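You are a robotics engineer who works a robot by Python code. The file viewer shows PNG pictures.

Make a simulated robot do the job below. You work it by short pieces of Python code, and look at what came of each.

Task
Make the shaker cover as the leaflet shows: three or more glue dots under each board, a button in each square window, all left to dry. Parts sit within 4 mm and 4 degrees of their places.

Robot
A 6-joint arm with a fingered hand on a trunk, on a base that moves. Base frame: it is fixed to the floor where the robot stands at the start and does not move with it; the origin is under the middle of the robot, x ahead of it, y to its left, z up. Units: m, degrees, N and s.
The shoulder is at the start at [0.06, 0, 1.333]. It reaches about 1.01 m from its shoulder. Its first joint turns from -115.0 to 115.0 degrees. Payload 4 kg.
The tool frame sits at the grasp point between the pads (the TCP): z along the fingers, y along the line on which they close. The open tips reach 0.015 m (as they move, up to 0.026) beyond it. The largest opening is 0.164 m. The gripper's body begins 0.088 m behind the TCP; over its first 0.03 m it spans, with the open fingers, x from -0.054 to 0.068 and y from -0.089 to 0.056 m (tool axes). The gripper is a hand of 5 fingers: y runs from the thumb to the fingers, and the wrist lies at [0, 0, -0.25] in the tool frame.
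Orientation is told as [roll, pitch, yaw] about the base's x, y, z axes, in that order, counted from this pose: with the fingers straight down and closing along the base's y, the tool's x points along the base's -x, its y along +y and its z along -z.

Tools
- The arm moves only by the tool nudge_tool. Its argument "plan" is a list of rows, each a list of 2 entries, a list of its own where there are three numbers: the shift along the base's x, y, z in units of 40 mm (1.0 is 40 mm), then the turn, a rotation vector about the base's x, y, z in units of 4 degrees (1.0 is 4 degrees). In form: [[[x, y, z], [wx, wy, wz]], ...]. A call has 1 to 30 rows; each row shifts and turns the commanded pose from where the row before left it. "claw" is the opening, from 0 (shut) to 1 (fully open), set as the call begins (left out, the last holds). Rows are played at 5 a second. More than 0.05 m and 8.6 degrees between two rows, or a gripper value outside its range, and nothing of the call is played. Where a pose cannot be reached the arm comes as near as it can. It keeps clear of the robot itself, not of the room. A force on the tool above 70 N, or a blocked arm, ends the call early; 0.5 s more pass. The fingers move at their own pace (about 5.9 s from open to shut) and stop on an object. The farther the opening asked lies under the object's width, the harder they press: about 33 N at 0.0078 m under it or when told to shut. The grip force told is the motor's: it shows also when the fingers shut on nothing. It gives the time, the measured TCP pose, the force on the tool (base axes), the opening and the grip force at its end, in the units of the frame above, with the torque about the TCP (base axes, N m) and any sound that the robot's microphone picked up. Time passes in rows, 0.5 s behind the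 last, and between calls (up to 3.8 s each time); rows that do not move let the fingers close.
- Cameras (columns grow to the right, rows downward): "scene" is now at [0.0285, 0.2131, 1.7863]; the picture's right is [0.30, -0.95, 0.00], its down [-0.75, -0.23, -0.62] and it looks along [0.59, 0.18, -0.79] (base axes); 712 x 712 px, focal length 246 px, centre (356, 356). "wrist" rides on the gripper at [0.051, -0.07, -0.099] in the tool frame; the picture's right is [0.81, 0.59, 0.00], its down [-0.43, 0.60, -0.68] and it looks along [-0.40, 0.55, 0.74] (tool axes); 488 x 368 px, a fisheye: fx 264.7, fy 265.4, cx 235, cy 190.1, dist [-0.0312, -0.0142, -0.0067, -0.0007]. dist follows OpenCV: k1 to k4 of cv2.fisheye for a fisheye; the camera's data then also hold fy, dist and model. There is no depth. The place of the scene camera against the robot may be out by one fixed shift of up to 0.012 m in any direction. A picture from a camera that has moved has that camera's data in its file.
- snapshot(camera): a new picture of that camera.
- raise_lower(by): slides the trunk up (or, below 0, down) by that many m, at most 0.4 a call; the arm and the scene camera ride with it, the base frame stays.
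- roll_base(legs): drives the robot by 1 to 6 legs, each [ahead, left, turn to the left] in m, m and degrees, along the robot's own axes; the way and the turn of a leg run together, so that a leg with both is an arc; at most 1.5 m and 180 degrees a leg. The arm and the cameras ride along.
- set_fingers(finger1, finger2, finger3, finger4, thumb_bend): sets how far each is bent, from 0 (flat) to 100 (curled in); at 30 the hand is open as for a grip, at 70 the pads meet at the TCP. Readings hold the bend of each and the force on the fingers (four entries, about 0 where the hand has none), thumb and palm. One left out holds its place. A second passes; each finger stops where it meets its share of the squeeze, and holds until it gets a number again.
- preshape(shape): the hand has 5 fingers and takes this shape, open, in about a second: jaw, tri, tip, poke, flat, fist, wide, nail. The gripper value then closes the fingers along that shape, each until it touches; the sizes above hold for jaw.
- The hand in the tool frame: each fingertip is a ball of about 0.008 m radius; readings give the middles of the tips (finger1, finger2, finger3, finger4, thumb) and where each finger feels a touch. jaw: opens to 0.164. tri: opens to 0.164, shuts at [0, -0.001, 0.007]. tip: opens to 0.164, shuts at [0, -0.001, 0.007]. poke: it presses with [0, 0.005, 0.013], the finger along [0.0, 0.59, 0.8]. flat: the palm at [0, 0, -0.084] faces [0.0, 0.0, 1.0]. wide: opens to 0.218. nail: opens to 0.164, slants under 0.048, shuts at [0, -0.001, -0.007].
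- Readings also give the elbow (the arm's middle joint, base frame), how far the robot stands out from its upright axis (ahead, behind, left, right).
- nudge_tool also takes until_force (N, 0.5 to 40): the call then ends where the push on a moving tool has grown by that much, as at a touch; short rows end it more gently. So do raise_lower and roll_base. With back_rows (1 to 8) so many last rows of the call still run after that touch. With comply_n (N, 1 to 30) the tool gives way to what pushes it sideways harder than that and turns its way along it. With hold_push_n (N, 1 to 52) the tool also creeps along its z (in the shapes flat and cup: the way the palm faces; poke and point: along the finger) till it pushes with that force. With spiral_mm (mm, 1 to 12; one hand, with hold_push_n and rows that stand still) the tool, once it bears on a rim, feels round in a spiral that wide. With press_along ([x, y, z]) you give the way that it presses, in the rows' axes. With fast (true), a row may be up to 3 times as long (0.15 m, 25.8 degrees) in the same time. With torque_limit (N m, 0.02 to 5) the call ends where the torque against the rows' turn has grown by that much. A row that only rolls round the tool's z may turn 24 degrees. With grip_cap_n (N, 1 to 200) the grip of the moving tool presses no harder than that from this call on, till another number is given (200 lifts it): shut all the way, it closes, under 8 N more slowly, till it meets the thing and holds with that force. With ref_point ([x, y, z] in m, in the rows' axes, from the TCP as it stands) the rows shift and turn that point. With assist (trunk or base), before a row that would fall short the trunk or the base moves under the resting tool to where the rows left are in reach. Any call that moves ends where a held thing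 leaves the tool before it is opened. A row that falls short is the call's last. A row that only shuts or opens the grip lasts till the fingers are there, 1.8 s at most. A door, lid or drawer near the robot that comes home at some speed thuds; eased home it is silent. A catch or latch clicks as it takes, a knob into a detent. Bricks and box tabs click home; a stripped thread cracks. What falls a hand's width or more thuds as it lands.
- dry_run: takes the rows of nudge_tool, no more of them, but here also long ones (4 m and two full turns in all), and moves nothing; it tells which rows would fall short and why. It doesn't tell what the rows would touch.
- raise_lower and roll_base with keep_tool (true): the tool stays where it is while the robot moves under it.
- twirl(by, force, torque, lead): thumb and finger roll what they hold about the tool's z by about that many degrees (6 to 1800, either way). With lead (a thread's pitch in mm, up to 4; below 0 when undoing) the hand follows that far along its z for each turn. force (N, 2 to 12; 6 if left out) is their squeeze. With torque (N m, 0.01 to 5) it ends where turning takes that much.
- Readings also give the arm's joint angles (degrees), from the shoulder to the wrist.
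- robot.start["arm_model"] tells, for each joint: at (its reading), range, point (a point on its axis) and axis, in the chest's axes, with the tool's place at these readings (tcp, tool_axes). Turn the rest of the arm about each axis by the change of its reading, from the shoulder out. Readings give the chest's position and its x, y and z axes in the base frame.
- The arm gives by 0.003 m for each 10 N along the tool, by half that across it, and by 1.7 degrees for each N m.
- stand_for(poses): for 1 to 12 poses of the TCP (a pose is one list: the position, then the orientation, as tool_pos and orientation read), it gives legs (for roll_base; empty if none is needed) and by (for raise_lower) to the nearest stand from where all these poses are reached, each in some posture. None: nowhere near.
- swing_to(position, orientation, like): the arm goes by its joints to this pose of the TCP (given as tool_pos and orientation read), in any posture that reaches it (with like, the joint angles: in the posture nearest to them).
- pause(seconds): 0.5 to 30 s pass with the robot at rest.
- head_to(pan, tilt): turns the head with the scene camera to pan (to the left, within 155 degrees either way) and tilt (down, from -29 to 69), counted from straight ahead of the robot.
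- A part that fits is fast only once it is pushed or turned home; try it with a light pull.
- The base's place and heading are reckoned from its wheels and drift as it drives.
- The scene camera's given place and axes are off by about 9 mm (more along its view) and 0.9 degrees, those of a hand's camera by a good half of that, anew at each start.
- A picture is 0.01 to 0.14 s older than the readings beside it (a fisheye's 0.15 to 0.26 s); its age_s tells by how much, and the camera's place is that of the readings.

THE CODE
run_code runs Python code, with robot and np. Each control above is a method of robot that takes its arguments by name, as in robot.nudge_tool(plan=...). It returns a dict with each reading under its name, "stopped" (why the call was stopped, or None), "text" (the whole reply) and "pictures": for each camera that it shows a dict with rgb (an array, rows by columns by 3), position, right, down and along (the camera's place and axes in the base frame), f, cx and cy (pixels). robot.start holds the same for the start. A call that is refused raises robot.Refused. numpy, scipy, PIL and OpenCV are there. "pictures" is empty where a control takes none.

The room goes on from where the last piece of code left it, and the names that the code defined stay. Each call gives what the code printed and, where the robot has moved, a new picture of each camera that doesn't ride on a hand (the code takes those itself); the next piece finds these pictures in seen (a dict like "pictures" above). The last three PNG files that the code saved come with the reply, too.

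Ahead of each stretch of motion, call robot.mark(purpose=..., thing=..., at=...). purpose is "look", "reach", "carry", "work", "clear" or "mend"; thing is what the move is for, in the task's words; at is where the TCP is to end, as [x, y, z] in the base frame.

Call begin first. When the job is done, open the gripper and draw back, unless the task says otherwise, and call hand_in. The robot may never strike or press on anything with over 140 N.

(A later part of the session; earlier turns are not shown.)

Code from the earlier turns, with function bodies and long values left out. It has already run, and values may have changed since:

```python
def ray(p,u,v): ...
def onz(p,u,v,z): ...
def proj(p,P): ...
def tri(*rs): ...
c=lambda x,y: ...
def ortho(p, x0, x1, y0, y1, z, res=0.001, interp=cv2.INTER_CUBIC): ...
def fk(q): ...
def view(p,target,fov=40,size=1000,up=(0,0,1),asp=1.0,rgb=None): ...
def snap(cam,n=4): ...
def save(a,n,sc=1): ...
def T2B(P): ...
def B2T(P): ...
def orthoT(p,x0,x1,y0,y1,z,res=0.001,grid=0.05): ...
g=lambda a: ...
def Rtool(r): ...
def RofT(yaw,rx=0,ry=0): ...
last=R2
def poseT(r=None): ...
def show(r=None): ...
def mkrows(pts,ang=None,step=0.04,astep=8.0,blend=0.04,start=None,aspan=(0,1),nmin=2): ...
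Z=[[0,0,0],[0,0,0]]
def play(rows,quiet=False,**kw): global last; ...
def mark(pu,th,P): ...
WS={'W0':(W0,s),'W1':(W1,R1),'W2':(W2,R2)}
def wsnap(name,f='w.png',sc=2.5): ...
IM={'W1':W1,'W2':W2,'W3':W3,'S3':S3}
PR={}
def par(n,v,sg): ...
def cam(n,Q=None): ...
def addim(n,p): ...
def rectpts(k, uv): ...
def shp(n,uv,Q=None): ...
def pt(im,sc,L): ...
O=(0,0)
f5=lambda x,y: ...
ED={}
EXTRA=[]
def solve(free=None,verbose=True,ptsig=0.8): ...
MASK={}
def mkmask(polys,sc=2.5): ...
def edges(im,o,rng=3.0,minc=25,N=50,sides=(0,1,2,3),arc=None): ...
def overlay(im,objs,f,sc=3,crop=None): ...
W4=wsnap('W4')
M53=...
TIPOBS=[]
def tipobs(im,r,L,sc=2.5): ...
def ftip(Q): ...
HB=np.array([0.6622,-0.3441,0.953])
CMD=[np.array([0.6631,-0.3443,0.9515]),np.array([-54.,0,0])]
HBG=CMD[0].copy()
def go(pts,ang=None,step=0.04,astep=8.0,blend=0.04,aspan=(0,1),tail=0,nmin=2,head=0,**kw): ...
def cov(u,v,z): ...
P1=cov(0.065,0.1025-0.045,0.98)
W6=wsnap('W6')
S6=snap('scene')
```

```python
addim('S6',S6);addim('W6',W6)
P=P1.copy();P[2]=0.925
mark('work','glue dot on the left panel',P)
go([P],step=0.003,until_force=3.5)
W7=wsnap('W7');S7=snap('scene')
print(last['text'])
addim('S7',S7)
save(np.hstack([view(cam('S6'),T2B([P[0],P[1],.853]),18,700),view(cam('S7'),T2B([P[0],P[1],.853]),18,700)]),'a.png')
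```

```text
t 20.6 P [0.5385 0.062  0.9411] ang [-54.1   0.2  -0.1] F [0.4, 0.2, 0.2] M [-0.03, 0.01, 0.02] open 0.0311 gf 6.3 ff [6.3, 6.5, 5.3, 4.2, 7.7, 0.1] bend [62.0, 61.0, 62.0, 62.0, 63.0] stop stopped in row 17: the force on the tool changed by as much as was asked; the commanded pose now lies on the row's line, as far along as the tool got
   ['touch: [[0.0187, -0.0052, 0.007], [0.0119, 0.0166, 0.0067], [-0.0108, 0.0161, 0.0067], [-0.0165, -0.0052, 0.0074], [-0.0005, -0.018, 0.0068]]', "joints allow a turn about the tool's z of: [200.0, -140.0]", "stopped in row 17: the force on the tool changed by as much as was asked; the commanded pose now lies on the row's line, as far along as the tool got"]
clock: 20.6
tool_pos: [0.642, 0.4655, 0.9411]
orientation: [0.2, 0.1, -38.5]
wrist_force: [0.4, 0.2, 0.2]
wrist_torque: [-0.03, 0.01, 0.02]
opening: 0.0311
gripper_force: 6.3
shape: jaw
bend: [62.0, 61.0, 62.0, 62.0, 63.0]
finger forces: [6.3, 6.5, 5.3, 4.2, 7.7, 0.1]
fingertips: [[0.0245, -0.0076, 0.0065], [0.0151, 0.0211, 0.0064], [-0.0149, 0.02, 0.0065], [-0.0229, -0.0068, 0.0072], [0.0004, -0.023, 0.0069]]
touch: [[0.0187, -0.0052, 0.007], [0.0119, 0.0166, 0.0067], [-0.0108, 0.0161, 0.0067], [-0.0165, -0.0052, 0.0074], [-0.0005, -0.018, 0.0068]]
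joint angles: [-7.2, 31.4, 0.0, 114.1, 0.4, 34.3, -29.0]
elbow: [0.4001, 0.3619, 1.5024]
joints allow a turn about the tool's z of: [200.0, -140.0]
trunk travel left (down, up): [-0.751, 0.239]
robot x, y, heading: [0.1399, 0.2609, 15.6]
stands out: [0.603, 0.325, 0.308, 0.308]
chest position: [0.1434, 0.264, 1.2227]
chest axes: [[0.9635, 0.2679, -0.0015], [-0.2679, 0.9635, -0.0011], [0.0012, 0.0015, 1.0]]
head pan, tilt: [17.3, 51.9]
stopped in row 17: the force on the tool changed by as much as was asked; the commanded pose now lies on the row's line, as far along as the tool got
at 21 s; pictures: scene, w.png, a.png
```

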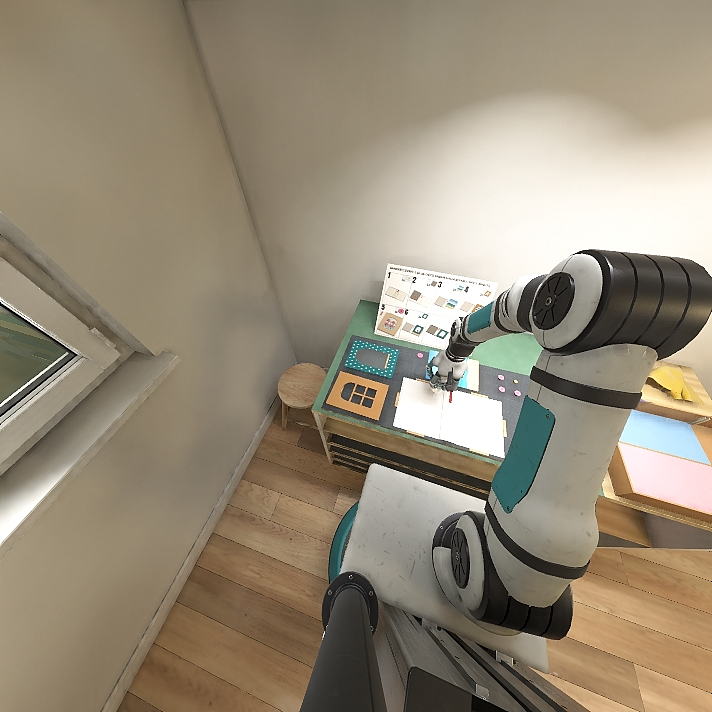

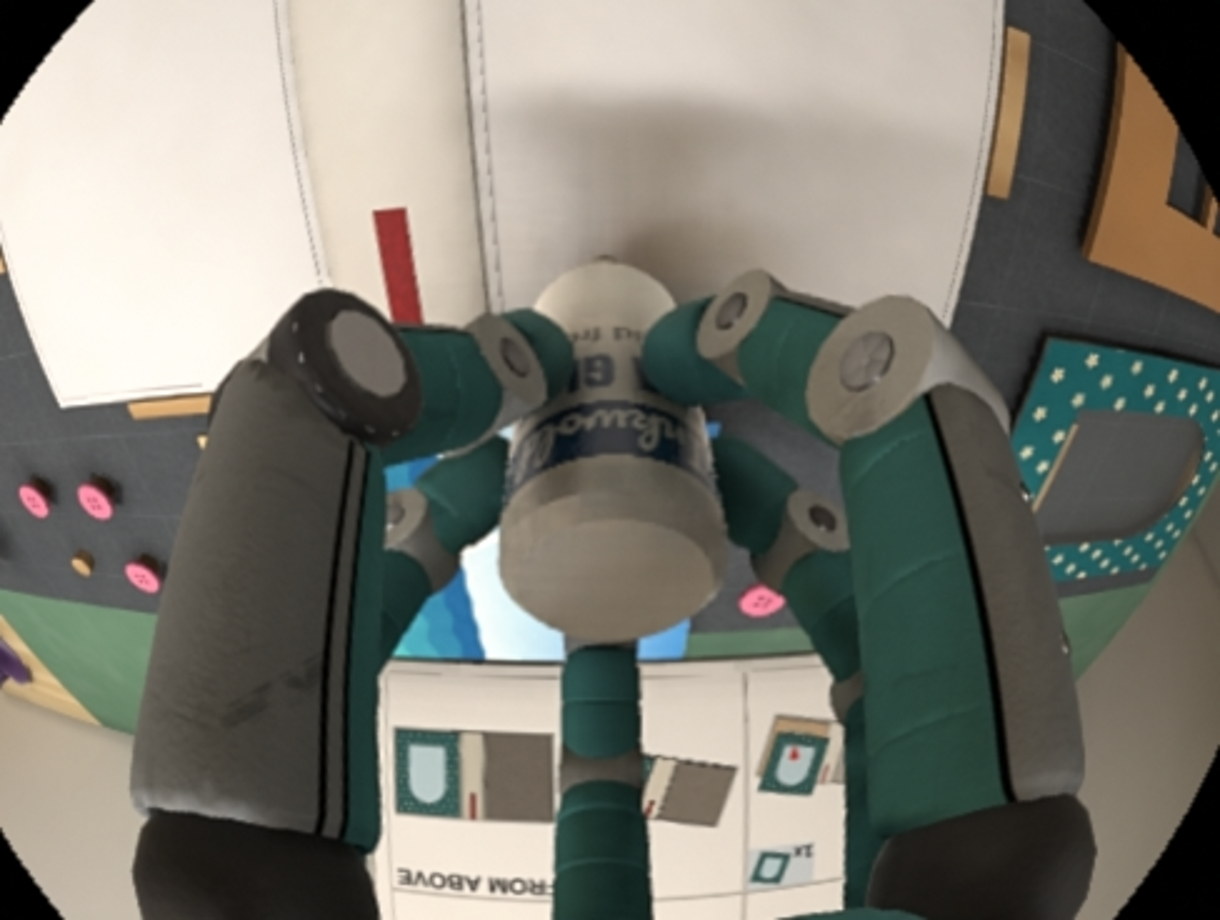

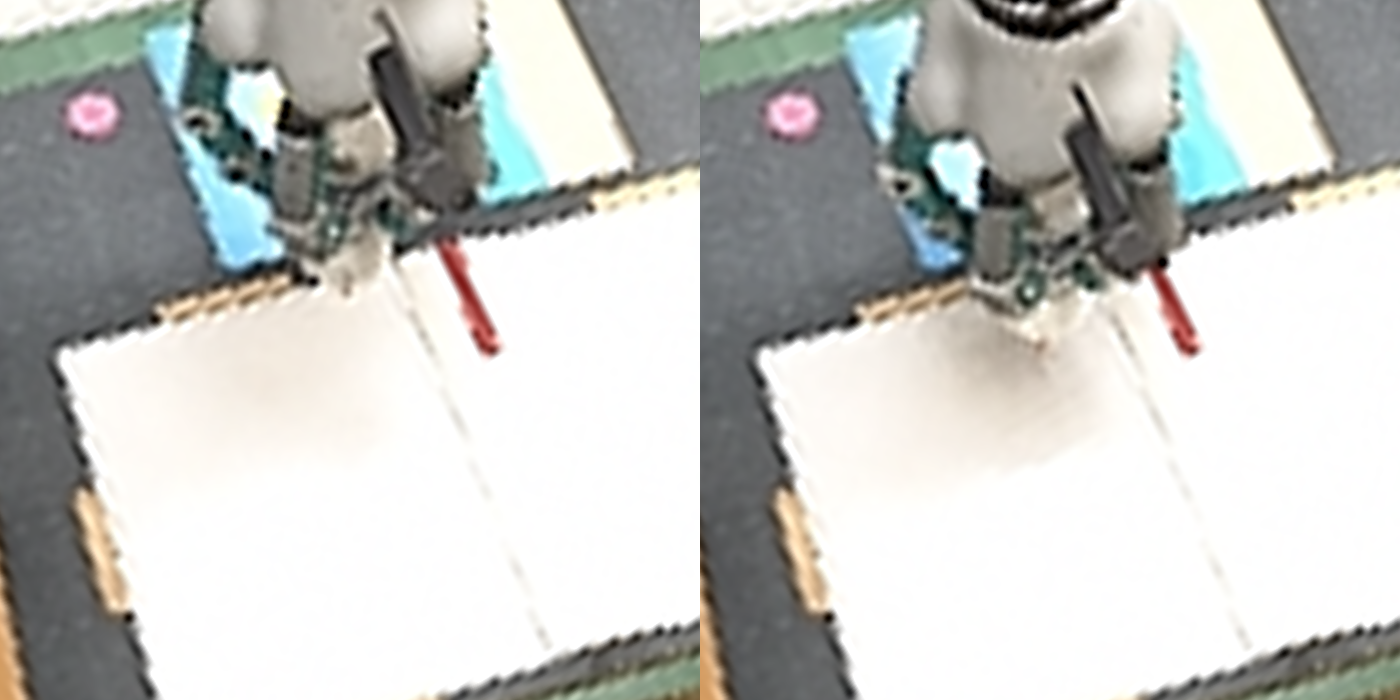

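```python
save(np.hstack([W6['rgb'][85:125,220:265],W7['rgb'][85:125,220:265]]),'a.png',16)
addim('W7',W7)
c7=cam('W7');D1=np.array([P1[0],P1[1],.853])
print(proj(c7,T2B(D1))*2.5)
for d in [(0,.09,.02),(0.01,.09,.025),(0,.09,.04),(-.13,0,.02),(-.13,.09,.02),(-.065,.09,.02)]:
    print(d,proj(c7,T2B(D1-d))*2.5)
```

```text
[[600.49364465 265.44851876]]
(0, 0.09, 0.02) [[335.60759006 253.42122593]]
(0.01, 0.09, 0.025) [[335.62662767 221.87893754]]
(0, 0.09, 0.04) [[353.06097888 231.95812681]]
(-0.13, 0, 0.02) [[596.74602187 522.10837113]]
(-0.13, 0.09, 0.02) [[398.69978871 520.60907455]]
(-0.065, 0.09, 0.02) [[368.21741975 404.90731468]]
at 21 s; pictures: a.png
```

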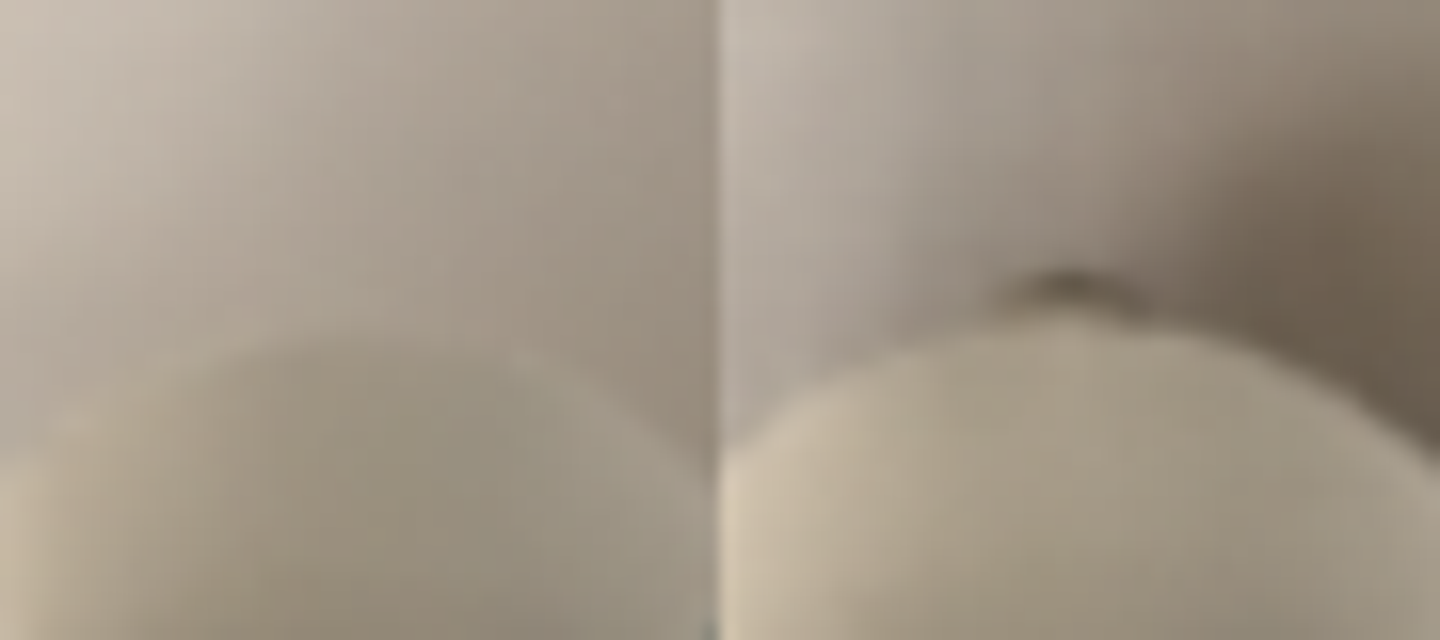

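```python
P2=cov(0.065,0.1025+0.045,0.952)
mark('work','glue dot on the left panel',P2)
go([[*CMD[0][:2],0.962],[*P2[:2],0.962],P2],step=0.03,blend=0.012)
W8=wsnap('W8')
```

```text
t 22.3 P [0.537  0.1547 0.9518] ang [-54.1   0.1  -0. ] F [-0.6, 0.0, -1.4] M [0.0, 0.0, -0.01] open 0.0304 gf 6.3 ff [6.3, 6.2, 5.4, 4.3, 7.3, 0.0] bend [62.0, 61.0, 62.0, 62.0, 63.0] stop None
   ['touch: [[0.0194, -0.0051, 0.0064], [0.012, 0.0166, 0.0065], [-0.0113, 0.0154, 0.0069], [-0.0174, -0.0048, 0.005], [0.001, -0.0182, 0.0067]]', "joints allow a turn about the tool's z of: [190.0, -150.0]"]
at 22 s; pictures: scene, w.png
```

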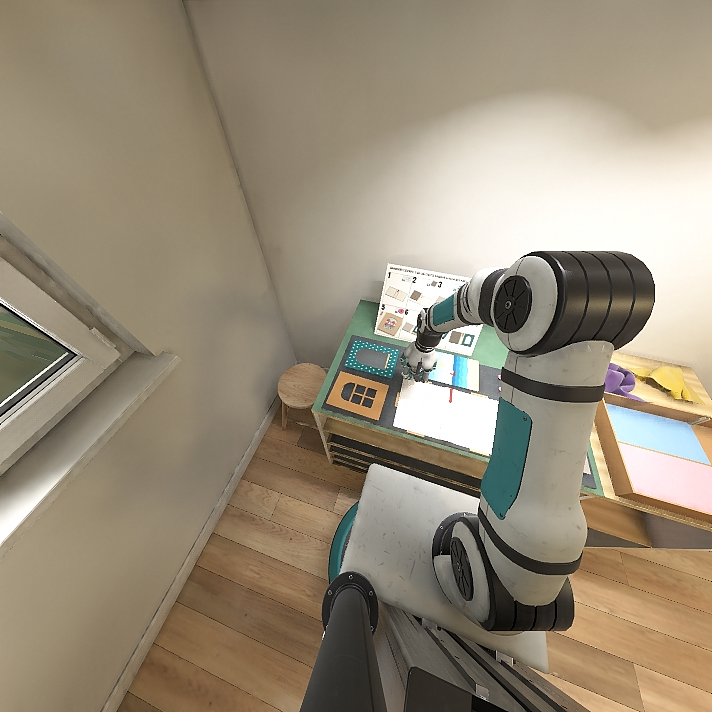

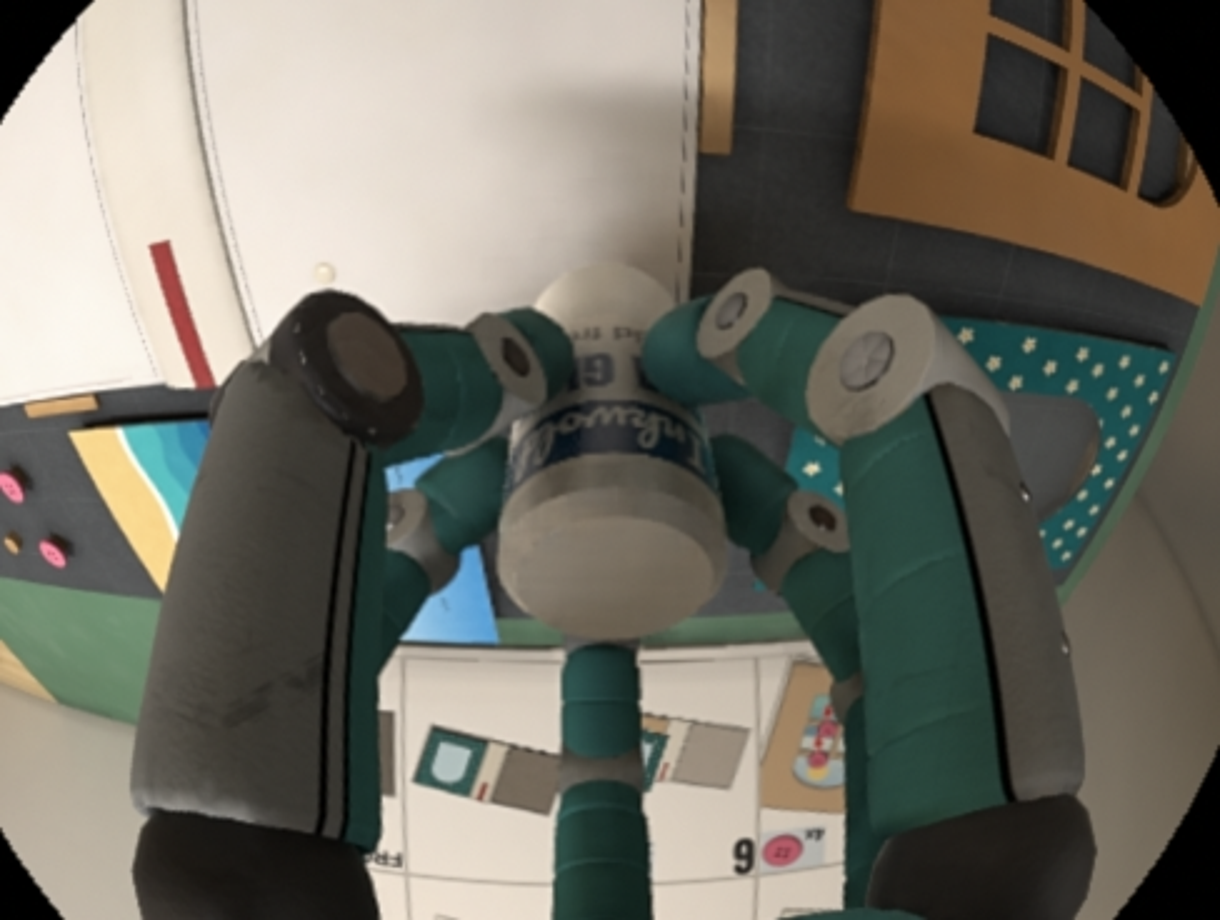

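```python
DOTS=[]
def dab(zt):
    xy=CMD[0][:2].copy()
    r=go([[*xy,zt-0.006]],step=0.003,until_force=3.5,quiet=True)
    z=poseT()[0][2];CMD[0]=np.array([*xy,z])
    p=snap('wrist',2);DOTS.append(p['rgb'][85:125,220:265]);print('dab',xy.round(3),round(z,4),r['clock'],r['wrist_force'],bool(r['stopped']))
    return p
def hop(P,zt,up=0.02):
    go([[*CMD[0][:2],zt+up],[*P[:2],zt+up],[*P[:2],zt+0.008]],step=0.035,blend=0.012,quiet=True)
ZT=0.9405
p=dab(ZT);addim('W9',p)
for i,(u,v) in enumerate([(-.065,.1475),(-.065,.0575)]):
    P=cov(u,v,ZT);mark('work','glue dot on the left panel',P);hop(P,ZT);p=dab(ZT);addim('W1%d'%i,p)
save(np.hstack(DOTS),'a.png',10);save(IM['W10']['rgb'],'b.png',2.5);save(p['rgb'],'w.png',2.5)
addim('W8',W8)
```

```text
dab [0.536 0.152] 0.9409 24.1 [-0.4, 0.7, 0.4] True
dab [0.406 0.15 ] 0.9418 27.7 [-0.3, 0.5, -0.1] True
dab [0.408 0.06 ] 0.9425 30.8 [0.4, 0.1, 0.9] True
at 31 s; pictures: scene, a.png, b.png, w.png
```

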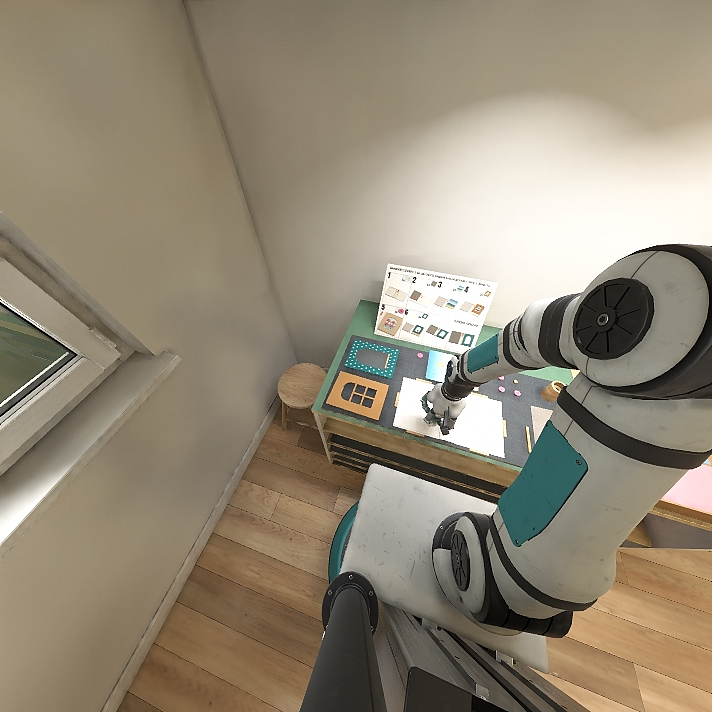

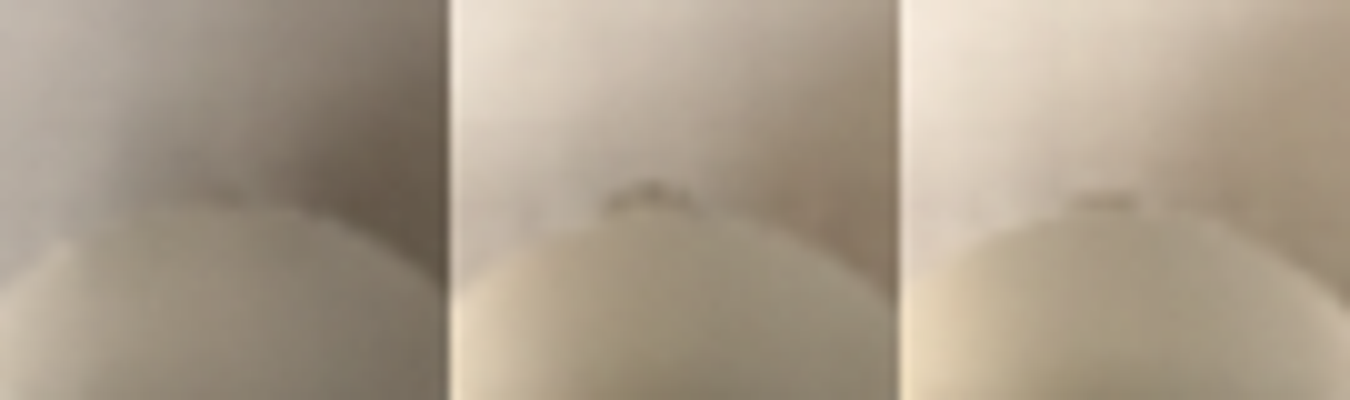

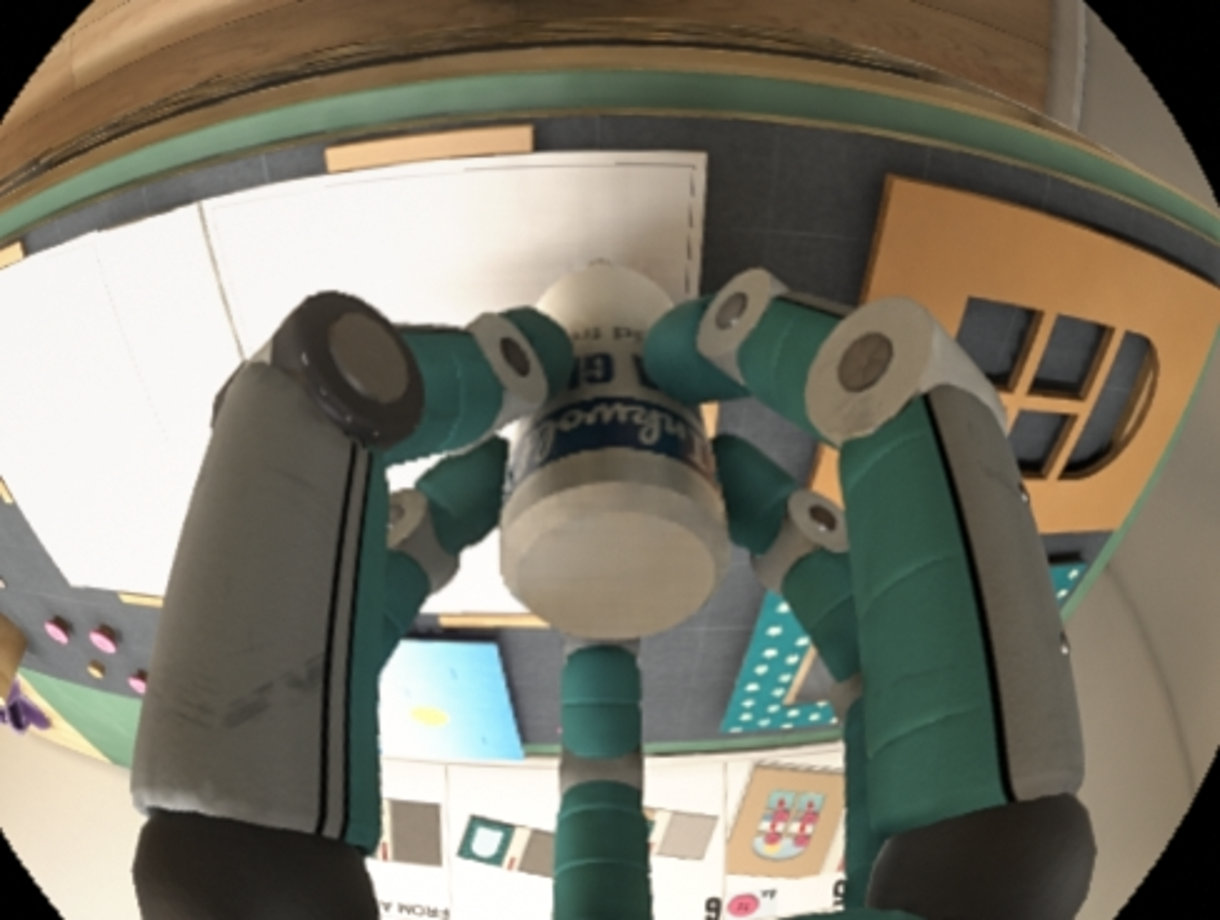

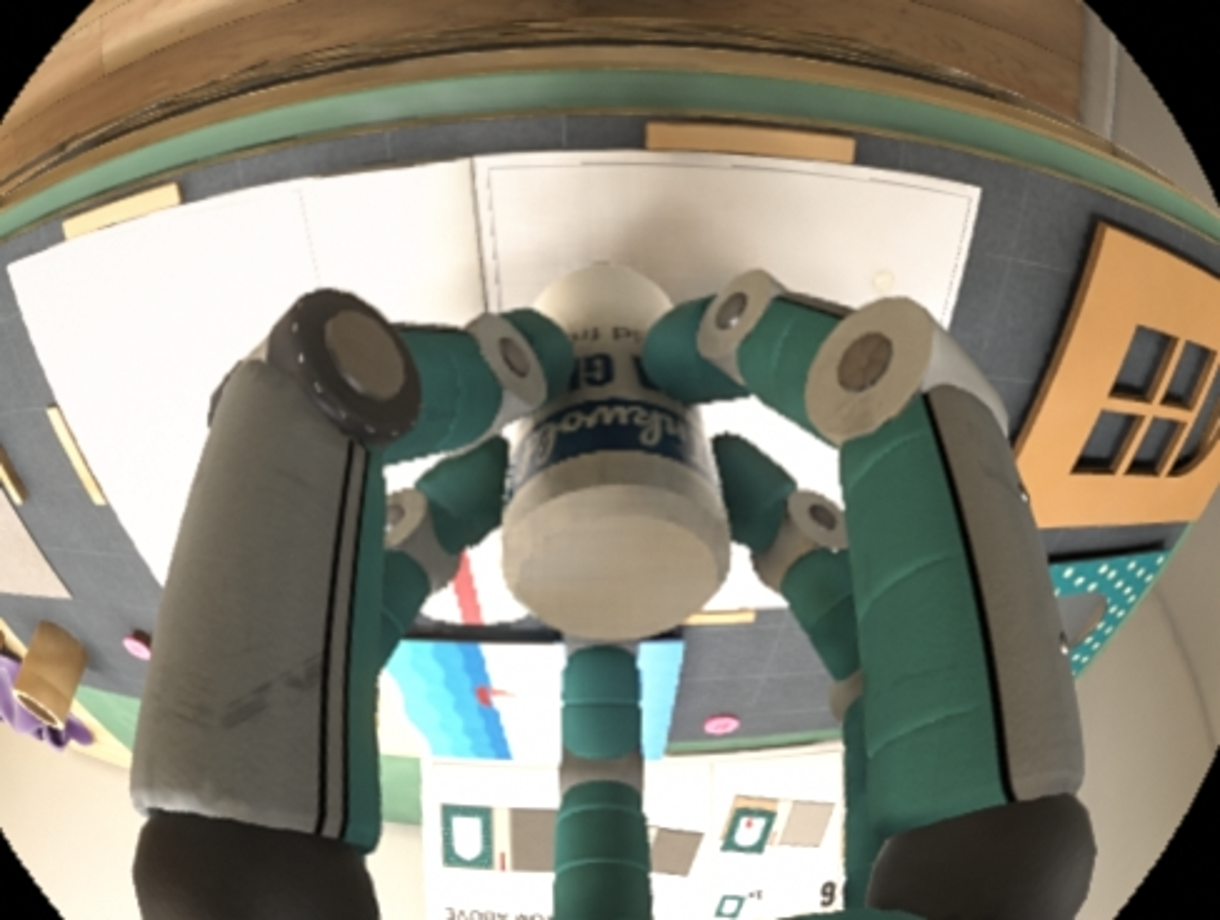

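```python
M62=mkmask([[(205,410),(235,355),(305,285),(360,285),(400,320),(470,310),(530,300),(560,265),(640,260),(680,300),(745,262),(790,280),(850,300),(920,290),(1010,400),(1070,600),(1090,920),(110,920),(130,720)]])
M62[int(610/2.5):int(760/2.5),int(650/2.5)+4:int(800/2.5)]=1;M62[int(645/2.5):int(770/2.5),int(410/2.5):int(545/2.5)]=1
import inspect
def edges2(im,o,**kw):
    if o=='teal':
        p=IM[im];a=p['rgb'].astype(float);sat=(a[...,1]-a[...,0])/(a[...,1]+a[...,0]+10)*400
        old=p['rgb'];p['rgb']=np.repeat(sat[...,None],3,2)
        try: edges(im,o,**kw)
        finally: p['rgb']=old
    else: edges(im,o,**kw)
WL=['W6','W7','W8','W10','W11']
for n in WL: MASK[n]=M62
for it in range(2):
    for n in WL:
        for o in['cover','pic','orange','teal']: edges2(n,o,rng=3)
        for o in['bA','bB','bC','bD']: edges(n,o,rng=2.5)
    for n in['W1','W2','S3']: edges2(n,'teal',rng=2)
    for n in['W1','W2','W3','W4']:
        for o in['bA','bB','bC','bD']: edges(n,o,rng=2)
    edges('W11','grey')
    solve(verbose=it*2)
overlay('W8',['cover','pic','teal','orange','bA','bB','bC','bD'],'a.png');overlay('W10',['cover','pic','teal','orange','bA','bB','bC','bD'],'b.png')
def camat(P,ang):
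    c0=cam('W7');P0,a0=poseT(WS['W7'][1]);M0=RofT(*a0);M=RofT(*np.atleast_1d(ang))@M0.T
    q=dict(c0);q['position']=T2B(P)+M@(c0['position']-T2B(P0))
    for k in('right','down','along'):q[k]=M@c0[k]
    return q
DL=[cov(u,v,.853) for u,v in[(.065,.0575),(.065,.1475),(-.065,.1475),(-.065,.0575)]]
for P in[(.53,-.03,1.0),(.55,-.05,1.02),(.55,-.1,1.03),(.53,0,1.0)]: print(P,(proj(camat(P,-54),T2B(DL))*2.5).round().tolist())
```

```text
cW [-0.0015 -0.001   0.0045  0.4995 -0.092  -0.173   0.0004] +- [0.0004 0.0005 0.0009 0.0651 0.0629 0.0656 0.0009]
cS [ 0.0058  0.0095 -0.0004 -1.0433 -0.1672 -0.6661 -0.0004] +- [0.0025 0.0025 0.0031 0.181  0.1914 0.1416 0.0028]
eW1 [ 0.0001 -0.0009  0.0005  0.0027 -0.0447 -0.0278] +- [0.0004 0.0004 0.0003 0.0615 0.0642 0.0483]
eW2 [ 0.0001  0.0007 -0.0004  0.0667  0.0204  0.0288] +- [0.0004 0.0004 0.0003 0.0609 0.0682 0.0485]
eW3 [ 0.0001 -0.0002 -0.0008 -0.0636  0.0507  0.0294] +- [0.0004 0.0004 0.0004 0.0645 0.074  0.0604]
eS3 [-0.     -0.     -0.     -0.0115  0.0104  0.0091] +- [0.0005 0.0005 0.0005 0.1192 0.1192 0.1192]
cover [0.4729 0.0026 0.8556 0.9446 0.0008 0.0009 0.2055 0.3601] +- [0.0006 0.0004 0.0009 0.0728 0.0099 0.01   0.0003 0.0004]
pic [ 0.6634  0.0072  0.8629 90.9296  0.0014 -0.0001  0.1957  0.1463] +- [0.0006 0.0005 0.0009 0.0925 0.0099 0.01   0.0003 0.0003]
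teal [ 0.6176  0.327   0.8615 90.5162 -0.0014 -0.0003  0.1975  0.1459] +- [0.0008 0.0008 0.0009 0.1076 0.01   0.01   0.0006 0.0004]
orange [ 0.4403  0.3297  0.8662 88.6592  0.0002  0.0005  0.1959  0.1458] +- [0.0007 0.0007 0.0009 0.0914 0.01   0.01   0.0006 0.0003]
grey [ 0.4973 -0.3483  0.8615 -0.0436 -4.33    0.2199  0.1968  0.145 ] +- [0.0014 0.0005 0.001  0.1068 0.2863 0.2416 0.0025 0.0004]
mat [ 0.5455  0.0039  0.8507  0.9714 -0.0003  0.0005  0.3714  0.8811] +- [0.0017 0.0006 0.0011 0.0795 0.01   0.01   0.0031 0.0015]
bA [ 0.6288 -0.2296  0.8646  0.0109] +- [0.0007 0.0005 0.0009 0.0001]
bB [ 0.6279 -0.1746  0.8646  0.0109] +- [0.0006 0.0005 0.0009 0.0001]
bC [ 0.6831 -0.1736  0.8644  0.011 ] +- [0.0007 0.0005 0.0009 0.0002]
bD [0.698  0.1402 0.8565 0.0109] +- [0.0009 0.0007 0.001  0.0002]
peg [ 0.6861 -0.228   0.8581  0.007 ] +- [0.0333 0.0112 0.0356 0.003 ]
btop [ 0.6606 -0.3437  0.9782  0.0195] +- [0.0012 0.0006 0.0012 0.0002]
hold [ 0.661  -0.3441  0.9183  0.026 ] +- [0.0008 0.0005 0.0011 0.0002]
eW4 [-0.0001  0.0002  0.0014  0.0945 -0.0592 -0.0071] +- [0.0004 0.0004 0.0003 0.0712 0.0913 0.0685]
eS6 [-0. -0. -0.  0.  0. -0.] +- [0.0005 0.0005 0.0005 0.12   0.12   0.12  ]
eW6 [-0.0004 -0.0003 -0.0012 -0.0644  0.1761  0.1389] +- [0.0003 0.0003 0.0003 0.056  0.0757 0.0504]
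eS7 [ 0. -0. -0.  0. -0.  0.] +- [0.0005 0.0005 0.0005 0.12   0.12   0.12  ]
eW7 [-0.      0.0005  0.0006  0.0682  0.0686 -0.033 ] +- [0.0003 0.0003 0.0003 0.0556 0.0694 0.0527]
eW9 [-0. -0.  0.  0. -0. -0.] +- [0.0005 0.0005 0.0005 0.12   0.12   0.12  ]
eW10 [ 0.0003  0.0004 -0.0003  0.0366  0.1085 -0.0683] +- [0.0003 0.0003 0.0003 0.0553 0.069  0.0528]
eW11 [-0.0002 -0.0003  0.     -0.0188 -0.1663 -0.0628] +- [0.0003 0.0003 0.0003 0.0509 0.0632 0.0522]
eW8 [ 0.0001 -0.0001  0.0004 -0.0715 -0.0646 -0.0111] +- [0.0003 0.0003 0.0003 0.0593 0.0825 0.0515]
    W1 cover 87 mean -0.19 sd 0.17
    W1 pic 200 mean -0.01 sd 0.13
    W1 orange 113 mean -0.14 sd 0.11
    W1 grey 19 mean -0.02 sd 0.10
    W1 mat 74 mean 0.03 sd 0.36
    W2 cover 70 mean -0.08 sd 0.10
    W2 pic 200 mean -0.03 sd 0.10
    W2 orange 65 mean -0.10 sd 0.04
    W2 grey 23 mean 0.04 sd 0.03
    W2 mat 52 mean 0.00 sd 0.89
    W3 cover 24 mean -0.03 sd 0.15
    W3 pic 23 mean -0.14 sd 0.08
    W3 grey 124 mean -0.02 sd 0.16
    W3 mat 65 mean -0.05 sd 0.10
    S3 cover 64 mean -0.21 sd 0.12
    S3 pic 109 mean -0.05 sd 0.22
    S3 orange 120 mean -0.02 sd 0.18
    S3 grey 50 mean 0.01 sd 0.22
    S3 mat 102 mean -0.09 sd 0.24
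    W3 btop 20 mean -0.12 sd 0.42
    W1 btop 17 mean 0.06 sd 0.14
    W4 cover 10 mean -0.05 sd 0.04
    W4 pic 74 mean -0.01 sd 0.08
    W4 grey 60 mean 0.02 sd 0.13
    W4 mat 39 mean 0.09 sd 0.26
    W4 hold 13 mean 0.02 sd 0.25
    W3 hold 16 mean 0.06 sd 0.15
    W2 hold 6 mean -0.15 sd 0.12
    W6 cover 33 mean -0.01 sd 0.12
    W6 orange 66 mean -0.01 sd 0.07
    W6 teal 101 mean 0.02 sd 0.67
    W6 bA 20 mean -0.06 sd 0.11
    W6 bB 20 mean -0.04 sd 0.11
    W6 bC 9 mean -0.05 sd 0.10
    W7 cover 31 mean 0.18 sd 0.06
    W7 pic 33 mean 0.19 sd 0.44
    W7 orange 44 mean -0.09 sd 0.06
    W7 teal 80 mean -0.01 sd 0.79
    W7 bA 20 mean -0.14 sd 0.19
    W7 bB 20 mean 0.06 sd 0.26
    W7 bC 15 mean -0.09 sd 0.17
    W7 bD 6 mean 0.21 sd 0.19
    W8 cover 17 mean 0.03 sd 0.17
    W8 pic 58 mean 0.05 sd 0.08
    W8 orange 69 mean 0.27 sd 0.16
    W8 teal 84 mean 0.68 sd 1.30
    W8 bB 10 mean -0.12 sd 0.16
    W8 bC 20 mean -0.03 sd 0.21
    W10 cover 47 mean 0.01 sd 0.13
    W10 pic 69 mean -0.05 sd 0.19
    W10 orange 107 mean -0.01 sd 0.09
    W10 teal 63 mean -0.21 sd 0.54
    W10 bA 17 mean -0.14 sd 0.16
    W10 bB 20 mean -0.16 sd 0.23
    W10 bC 3 mean 0.14 sd 0.16
    W11 cover 61 mean 0.05 sd 0.17
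    W11 pic 68 mean 0.12 sd 0.27
    W11 orange 92 mean 0.02 sd 0.13
    W11 teal 72 mean -0.53 sd 0.69
    W11 bA 10 mean -0.17 sd 0.31
    W11 bD 20 mean -0.12 sd 0.22
    W1 teal 176 mean -0.10 sd 0.48
    W2 teal 191 mean -0.12 sd 0.45
    S3 teal 187 mean -0.17 sd 0.35
    W1 bA 9 mean -0.04 sd 0.05
    W1 bB 20 mean -0.01 sd 0.15
    W1 bC 20 mean 0.01 sd 0.09
    W1 bD 20 mean -0.07 sd 0.11
    W2 bB 20 mean 0.04 sd 0.16
    W2 bD 20 mean -0.14 sd 0.27
    W3 bA 20 mean -0.07 sd 0.10
    W3 bB 20 mean -0.10 sd 0.20
    W3 bC 20 mean -0.04 sd 0.18
    W4 bA 20 mean 0.16 sd 0.12
    W4 bB 20 mean 0.00 sd 0.21
    W11 grey 48 mean 0.04 sd 0.09
(0.53, -0.03, 1.0) [[823.0, 236.0], [999.0, 259.0], [1036.0, -1.0], [847.0, -67.0]]
(0.55, -0.05, 1.02) [[858.0, 181.0], [1019.0, 211.0], [1043.0, -25.0], [875.0, -91.0]]
(0.55, -0.1, 1.03) [[944.0, 191.0], [1075.0, 222.0], [1099.0, 12.0], [966.0, -55.0]]
(0.53, 0, 1.0) [[752.0, 230.0], [947.0, 249.0], [982.0, -26.0], [768.0, -84.0]]
at 31 s; pictures: a.png, b.png
```

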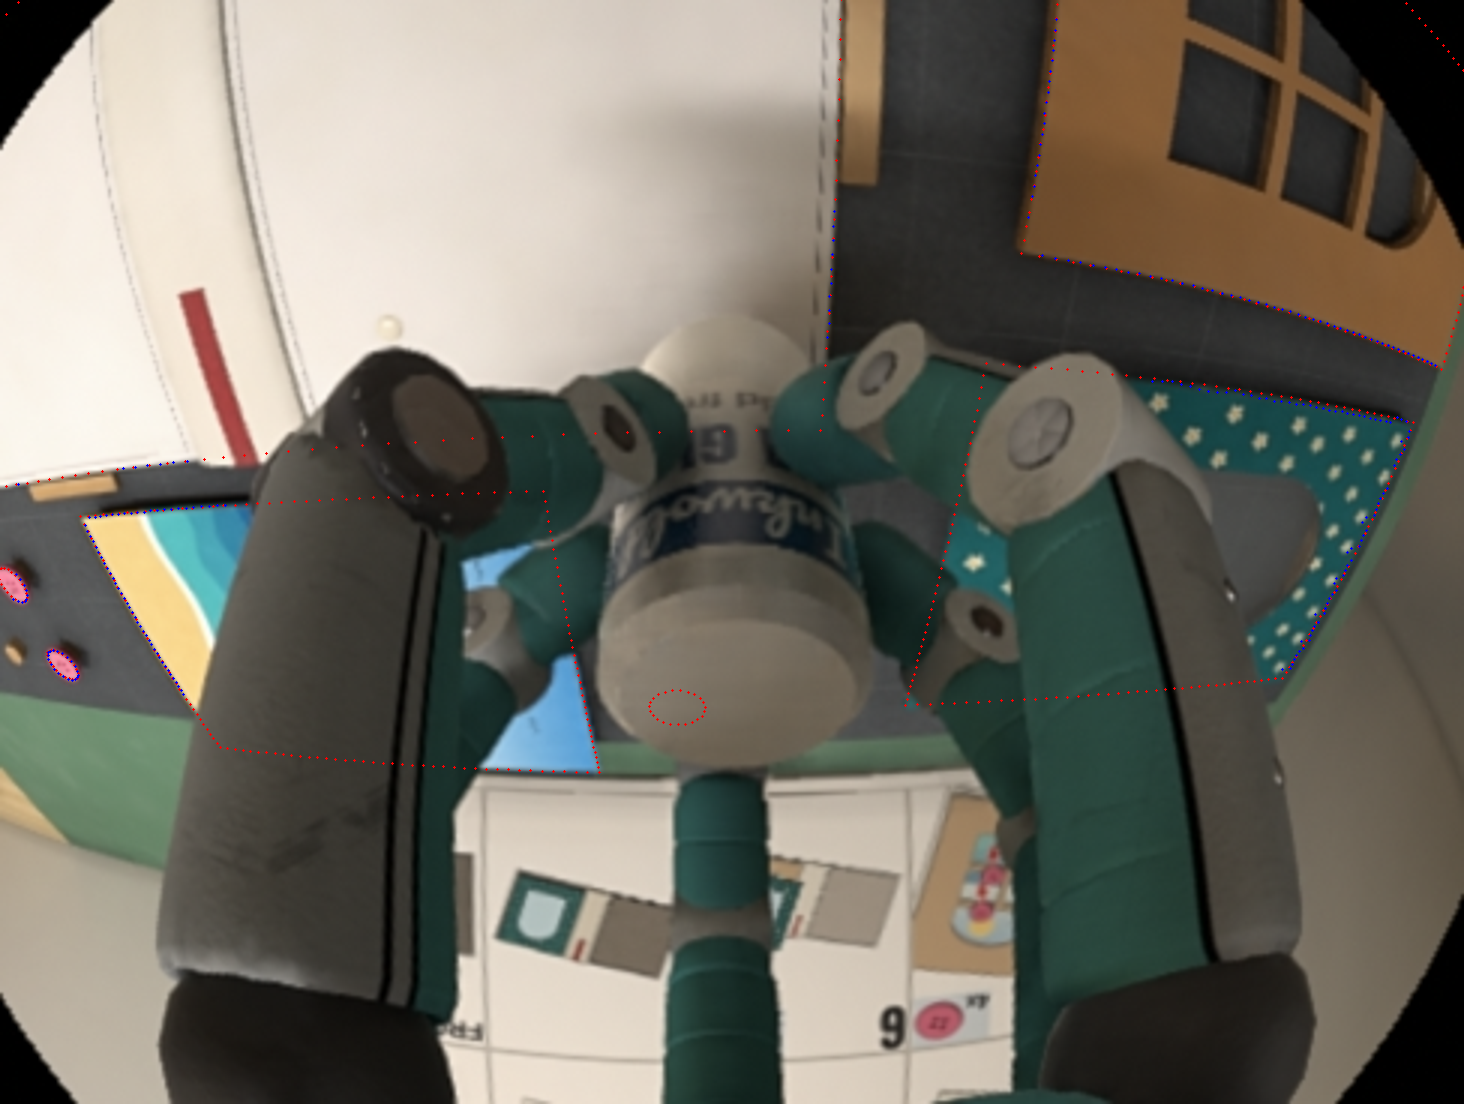

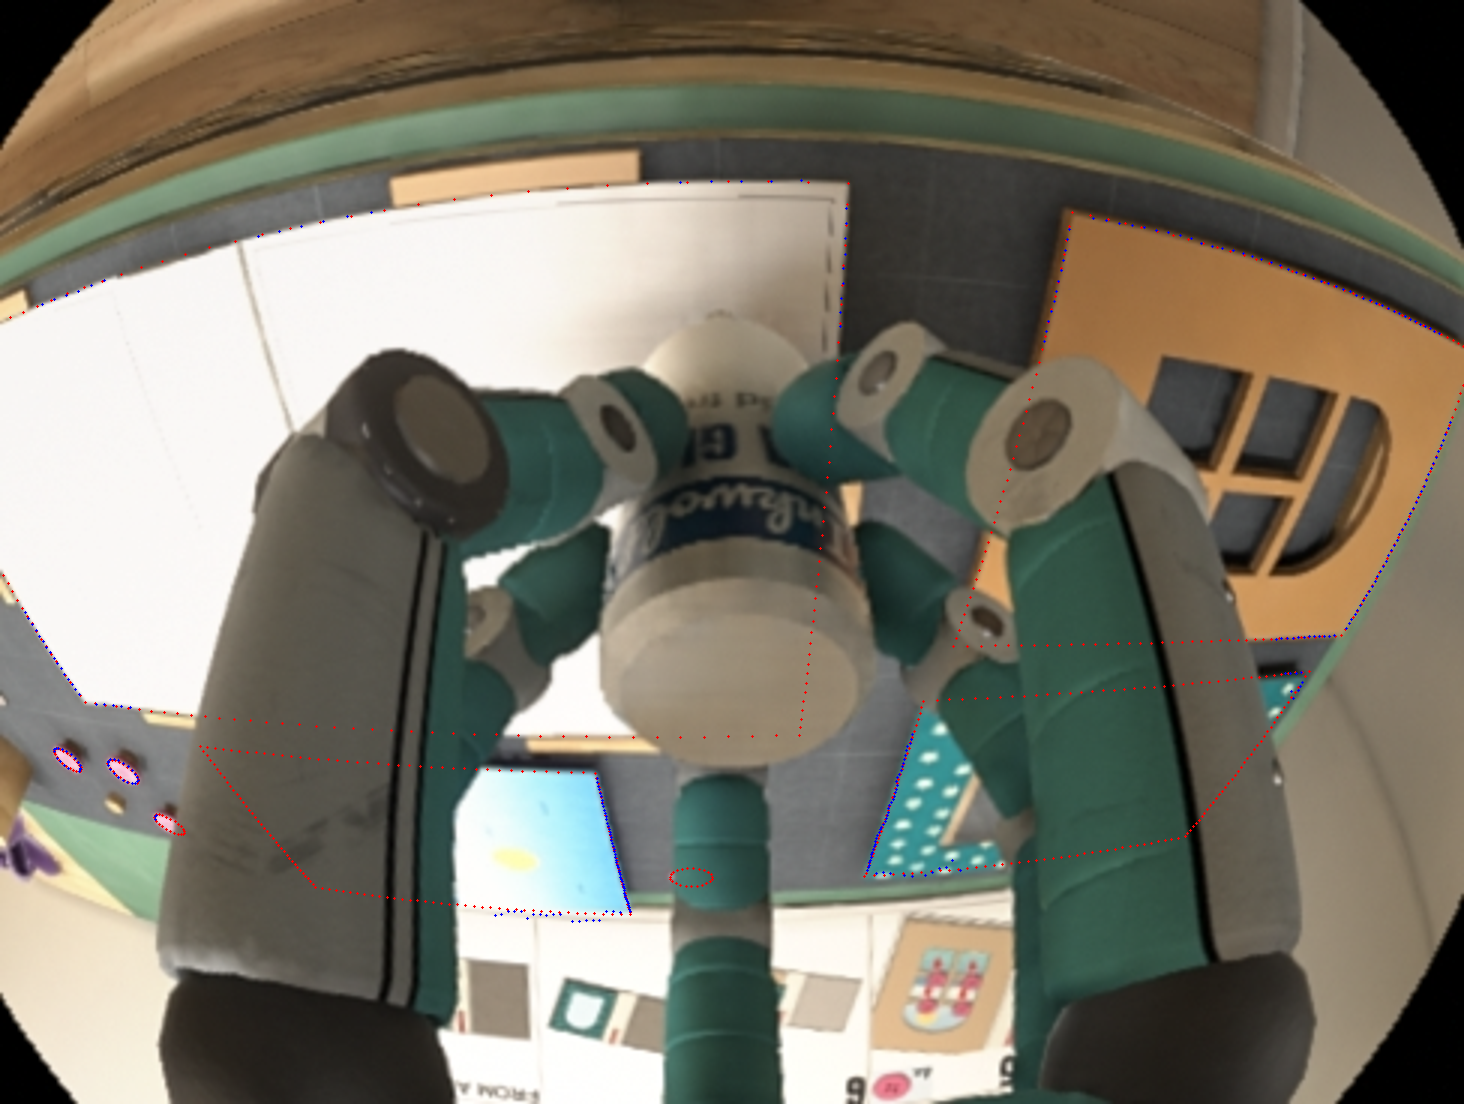

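```python
for P in[(.5,-.05,1.03),(.5,-.08,1.03),(.49,-.08,1.02)]: print(P,(proj(camat(P,-54),T2B(DL))*2.5).round().tolist())
mark('carry','glue bottle',HBG)
go([[*CMD[0][:2],0.975],[.5,-.08,1.02]],step=0.04,blend=0.015)
W12=wsnap('W12');addim('W12',W12)
a=orthoT(cam('W12'),.35,.6,-.02,.2,.8555,.0003,0).astype(float)
save(np.clip((a-150)*2.4,0,255).astype(np.uint8),'a.png')
```

```text
(0.5, -0.05, 1.03) [[833.0, 274.0], [986.0, 290.0], [1029.0, 57.0], [864.0, 7.0]]
(0.5, -0.08, 1.03) [[888.0, 280.0], [1027.0, 297.0], [1071.0, 77.0], [925.0, 23.0]]
(0.49, -0.08, 1.02) [[892.0, 307.0], [1031.0, 323.0], [1081.0, 99.0], [934.0, 46.0]]
t 32.6 P [ 0.4976 -0.0807  1.0191] ang [-54.1  -0.1  -0.2] F [-0.6, -0.1, -0.7] M [-0.04, 0.02, 0.02] open 0.0299 gf 5.9 ff [6.1, 6.6, 5.1, 3.8, 6.9, 0.0] bend [61.0, 61.0, 62.0, 62.0, 63.0] stop None
   ['touch: [[0.0192, -0.0062, 0.0068], [0.0113, 0.0159, 0.0074], [-0.01, 0.0161, 0.0064], [-0.0164, -0.0051, 0.0067], [0.0005, -0.018, 0.006]]', "joints allow a turn about the tool's z of: [220.0, -120.0]"]
at 33 s; pictures: scene, w.png, a.png
```

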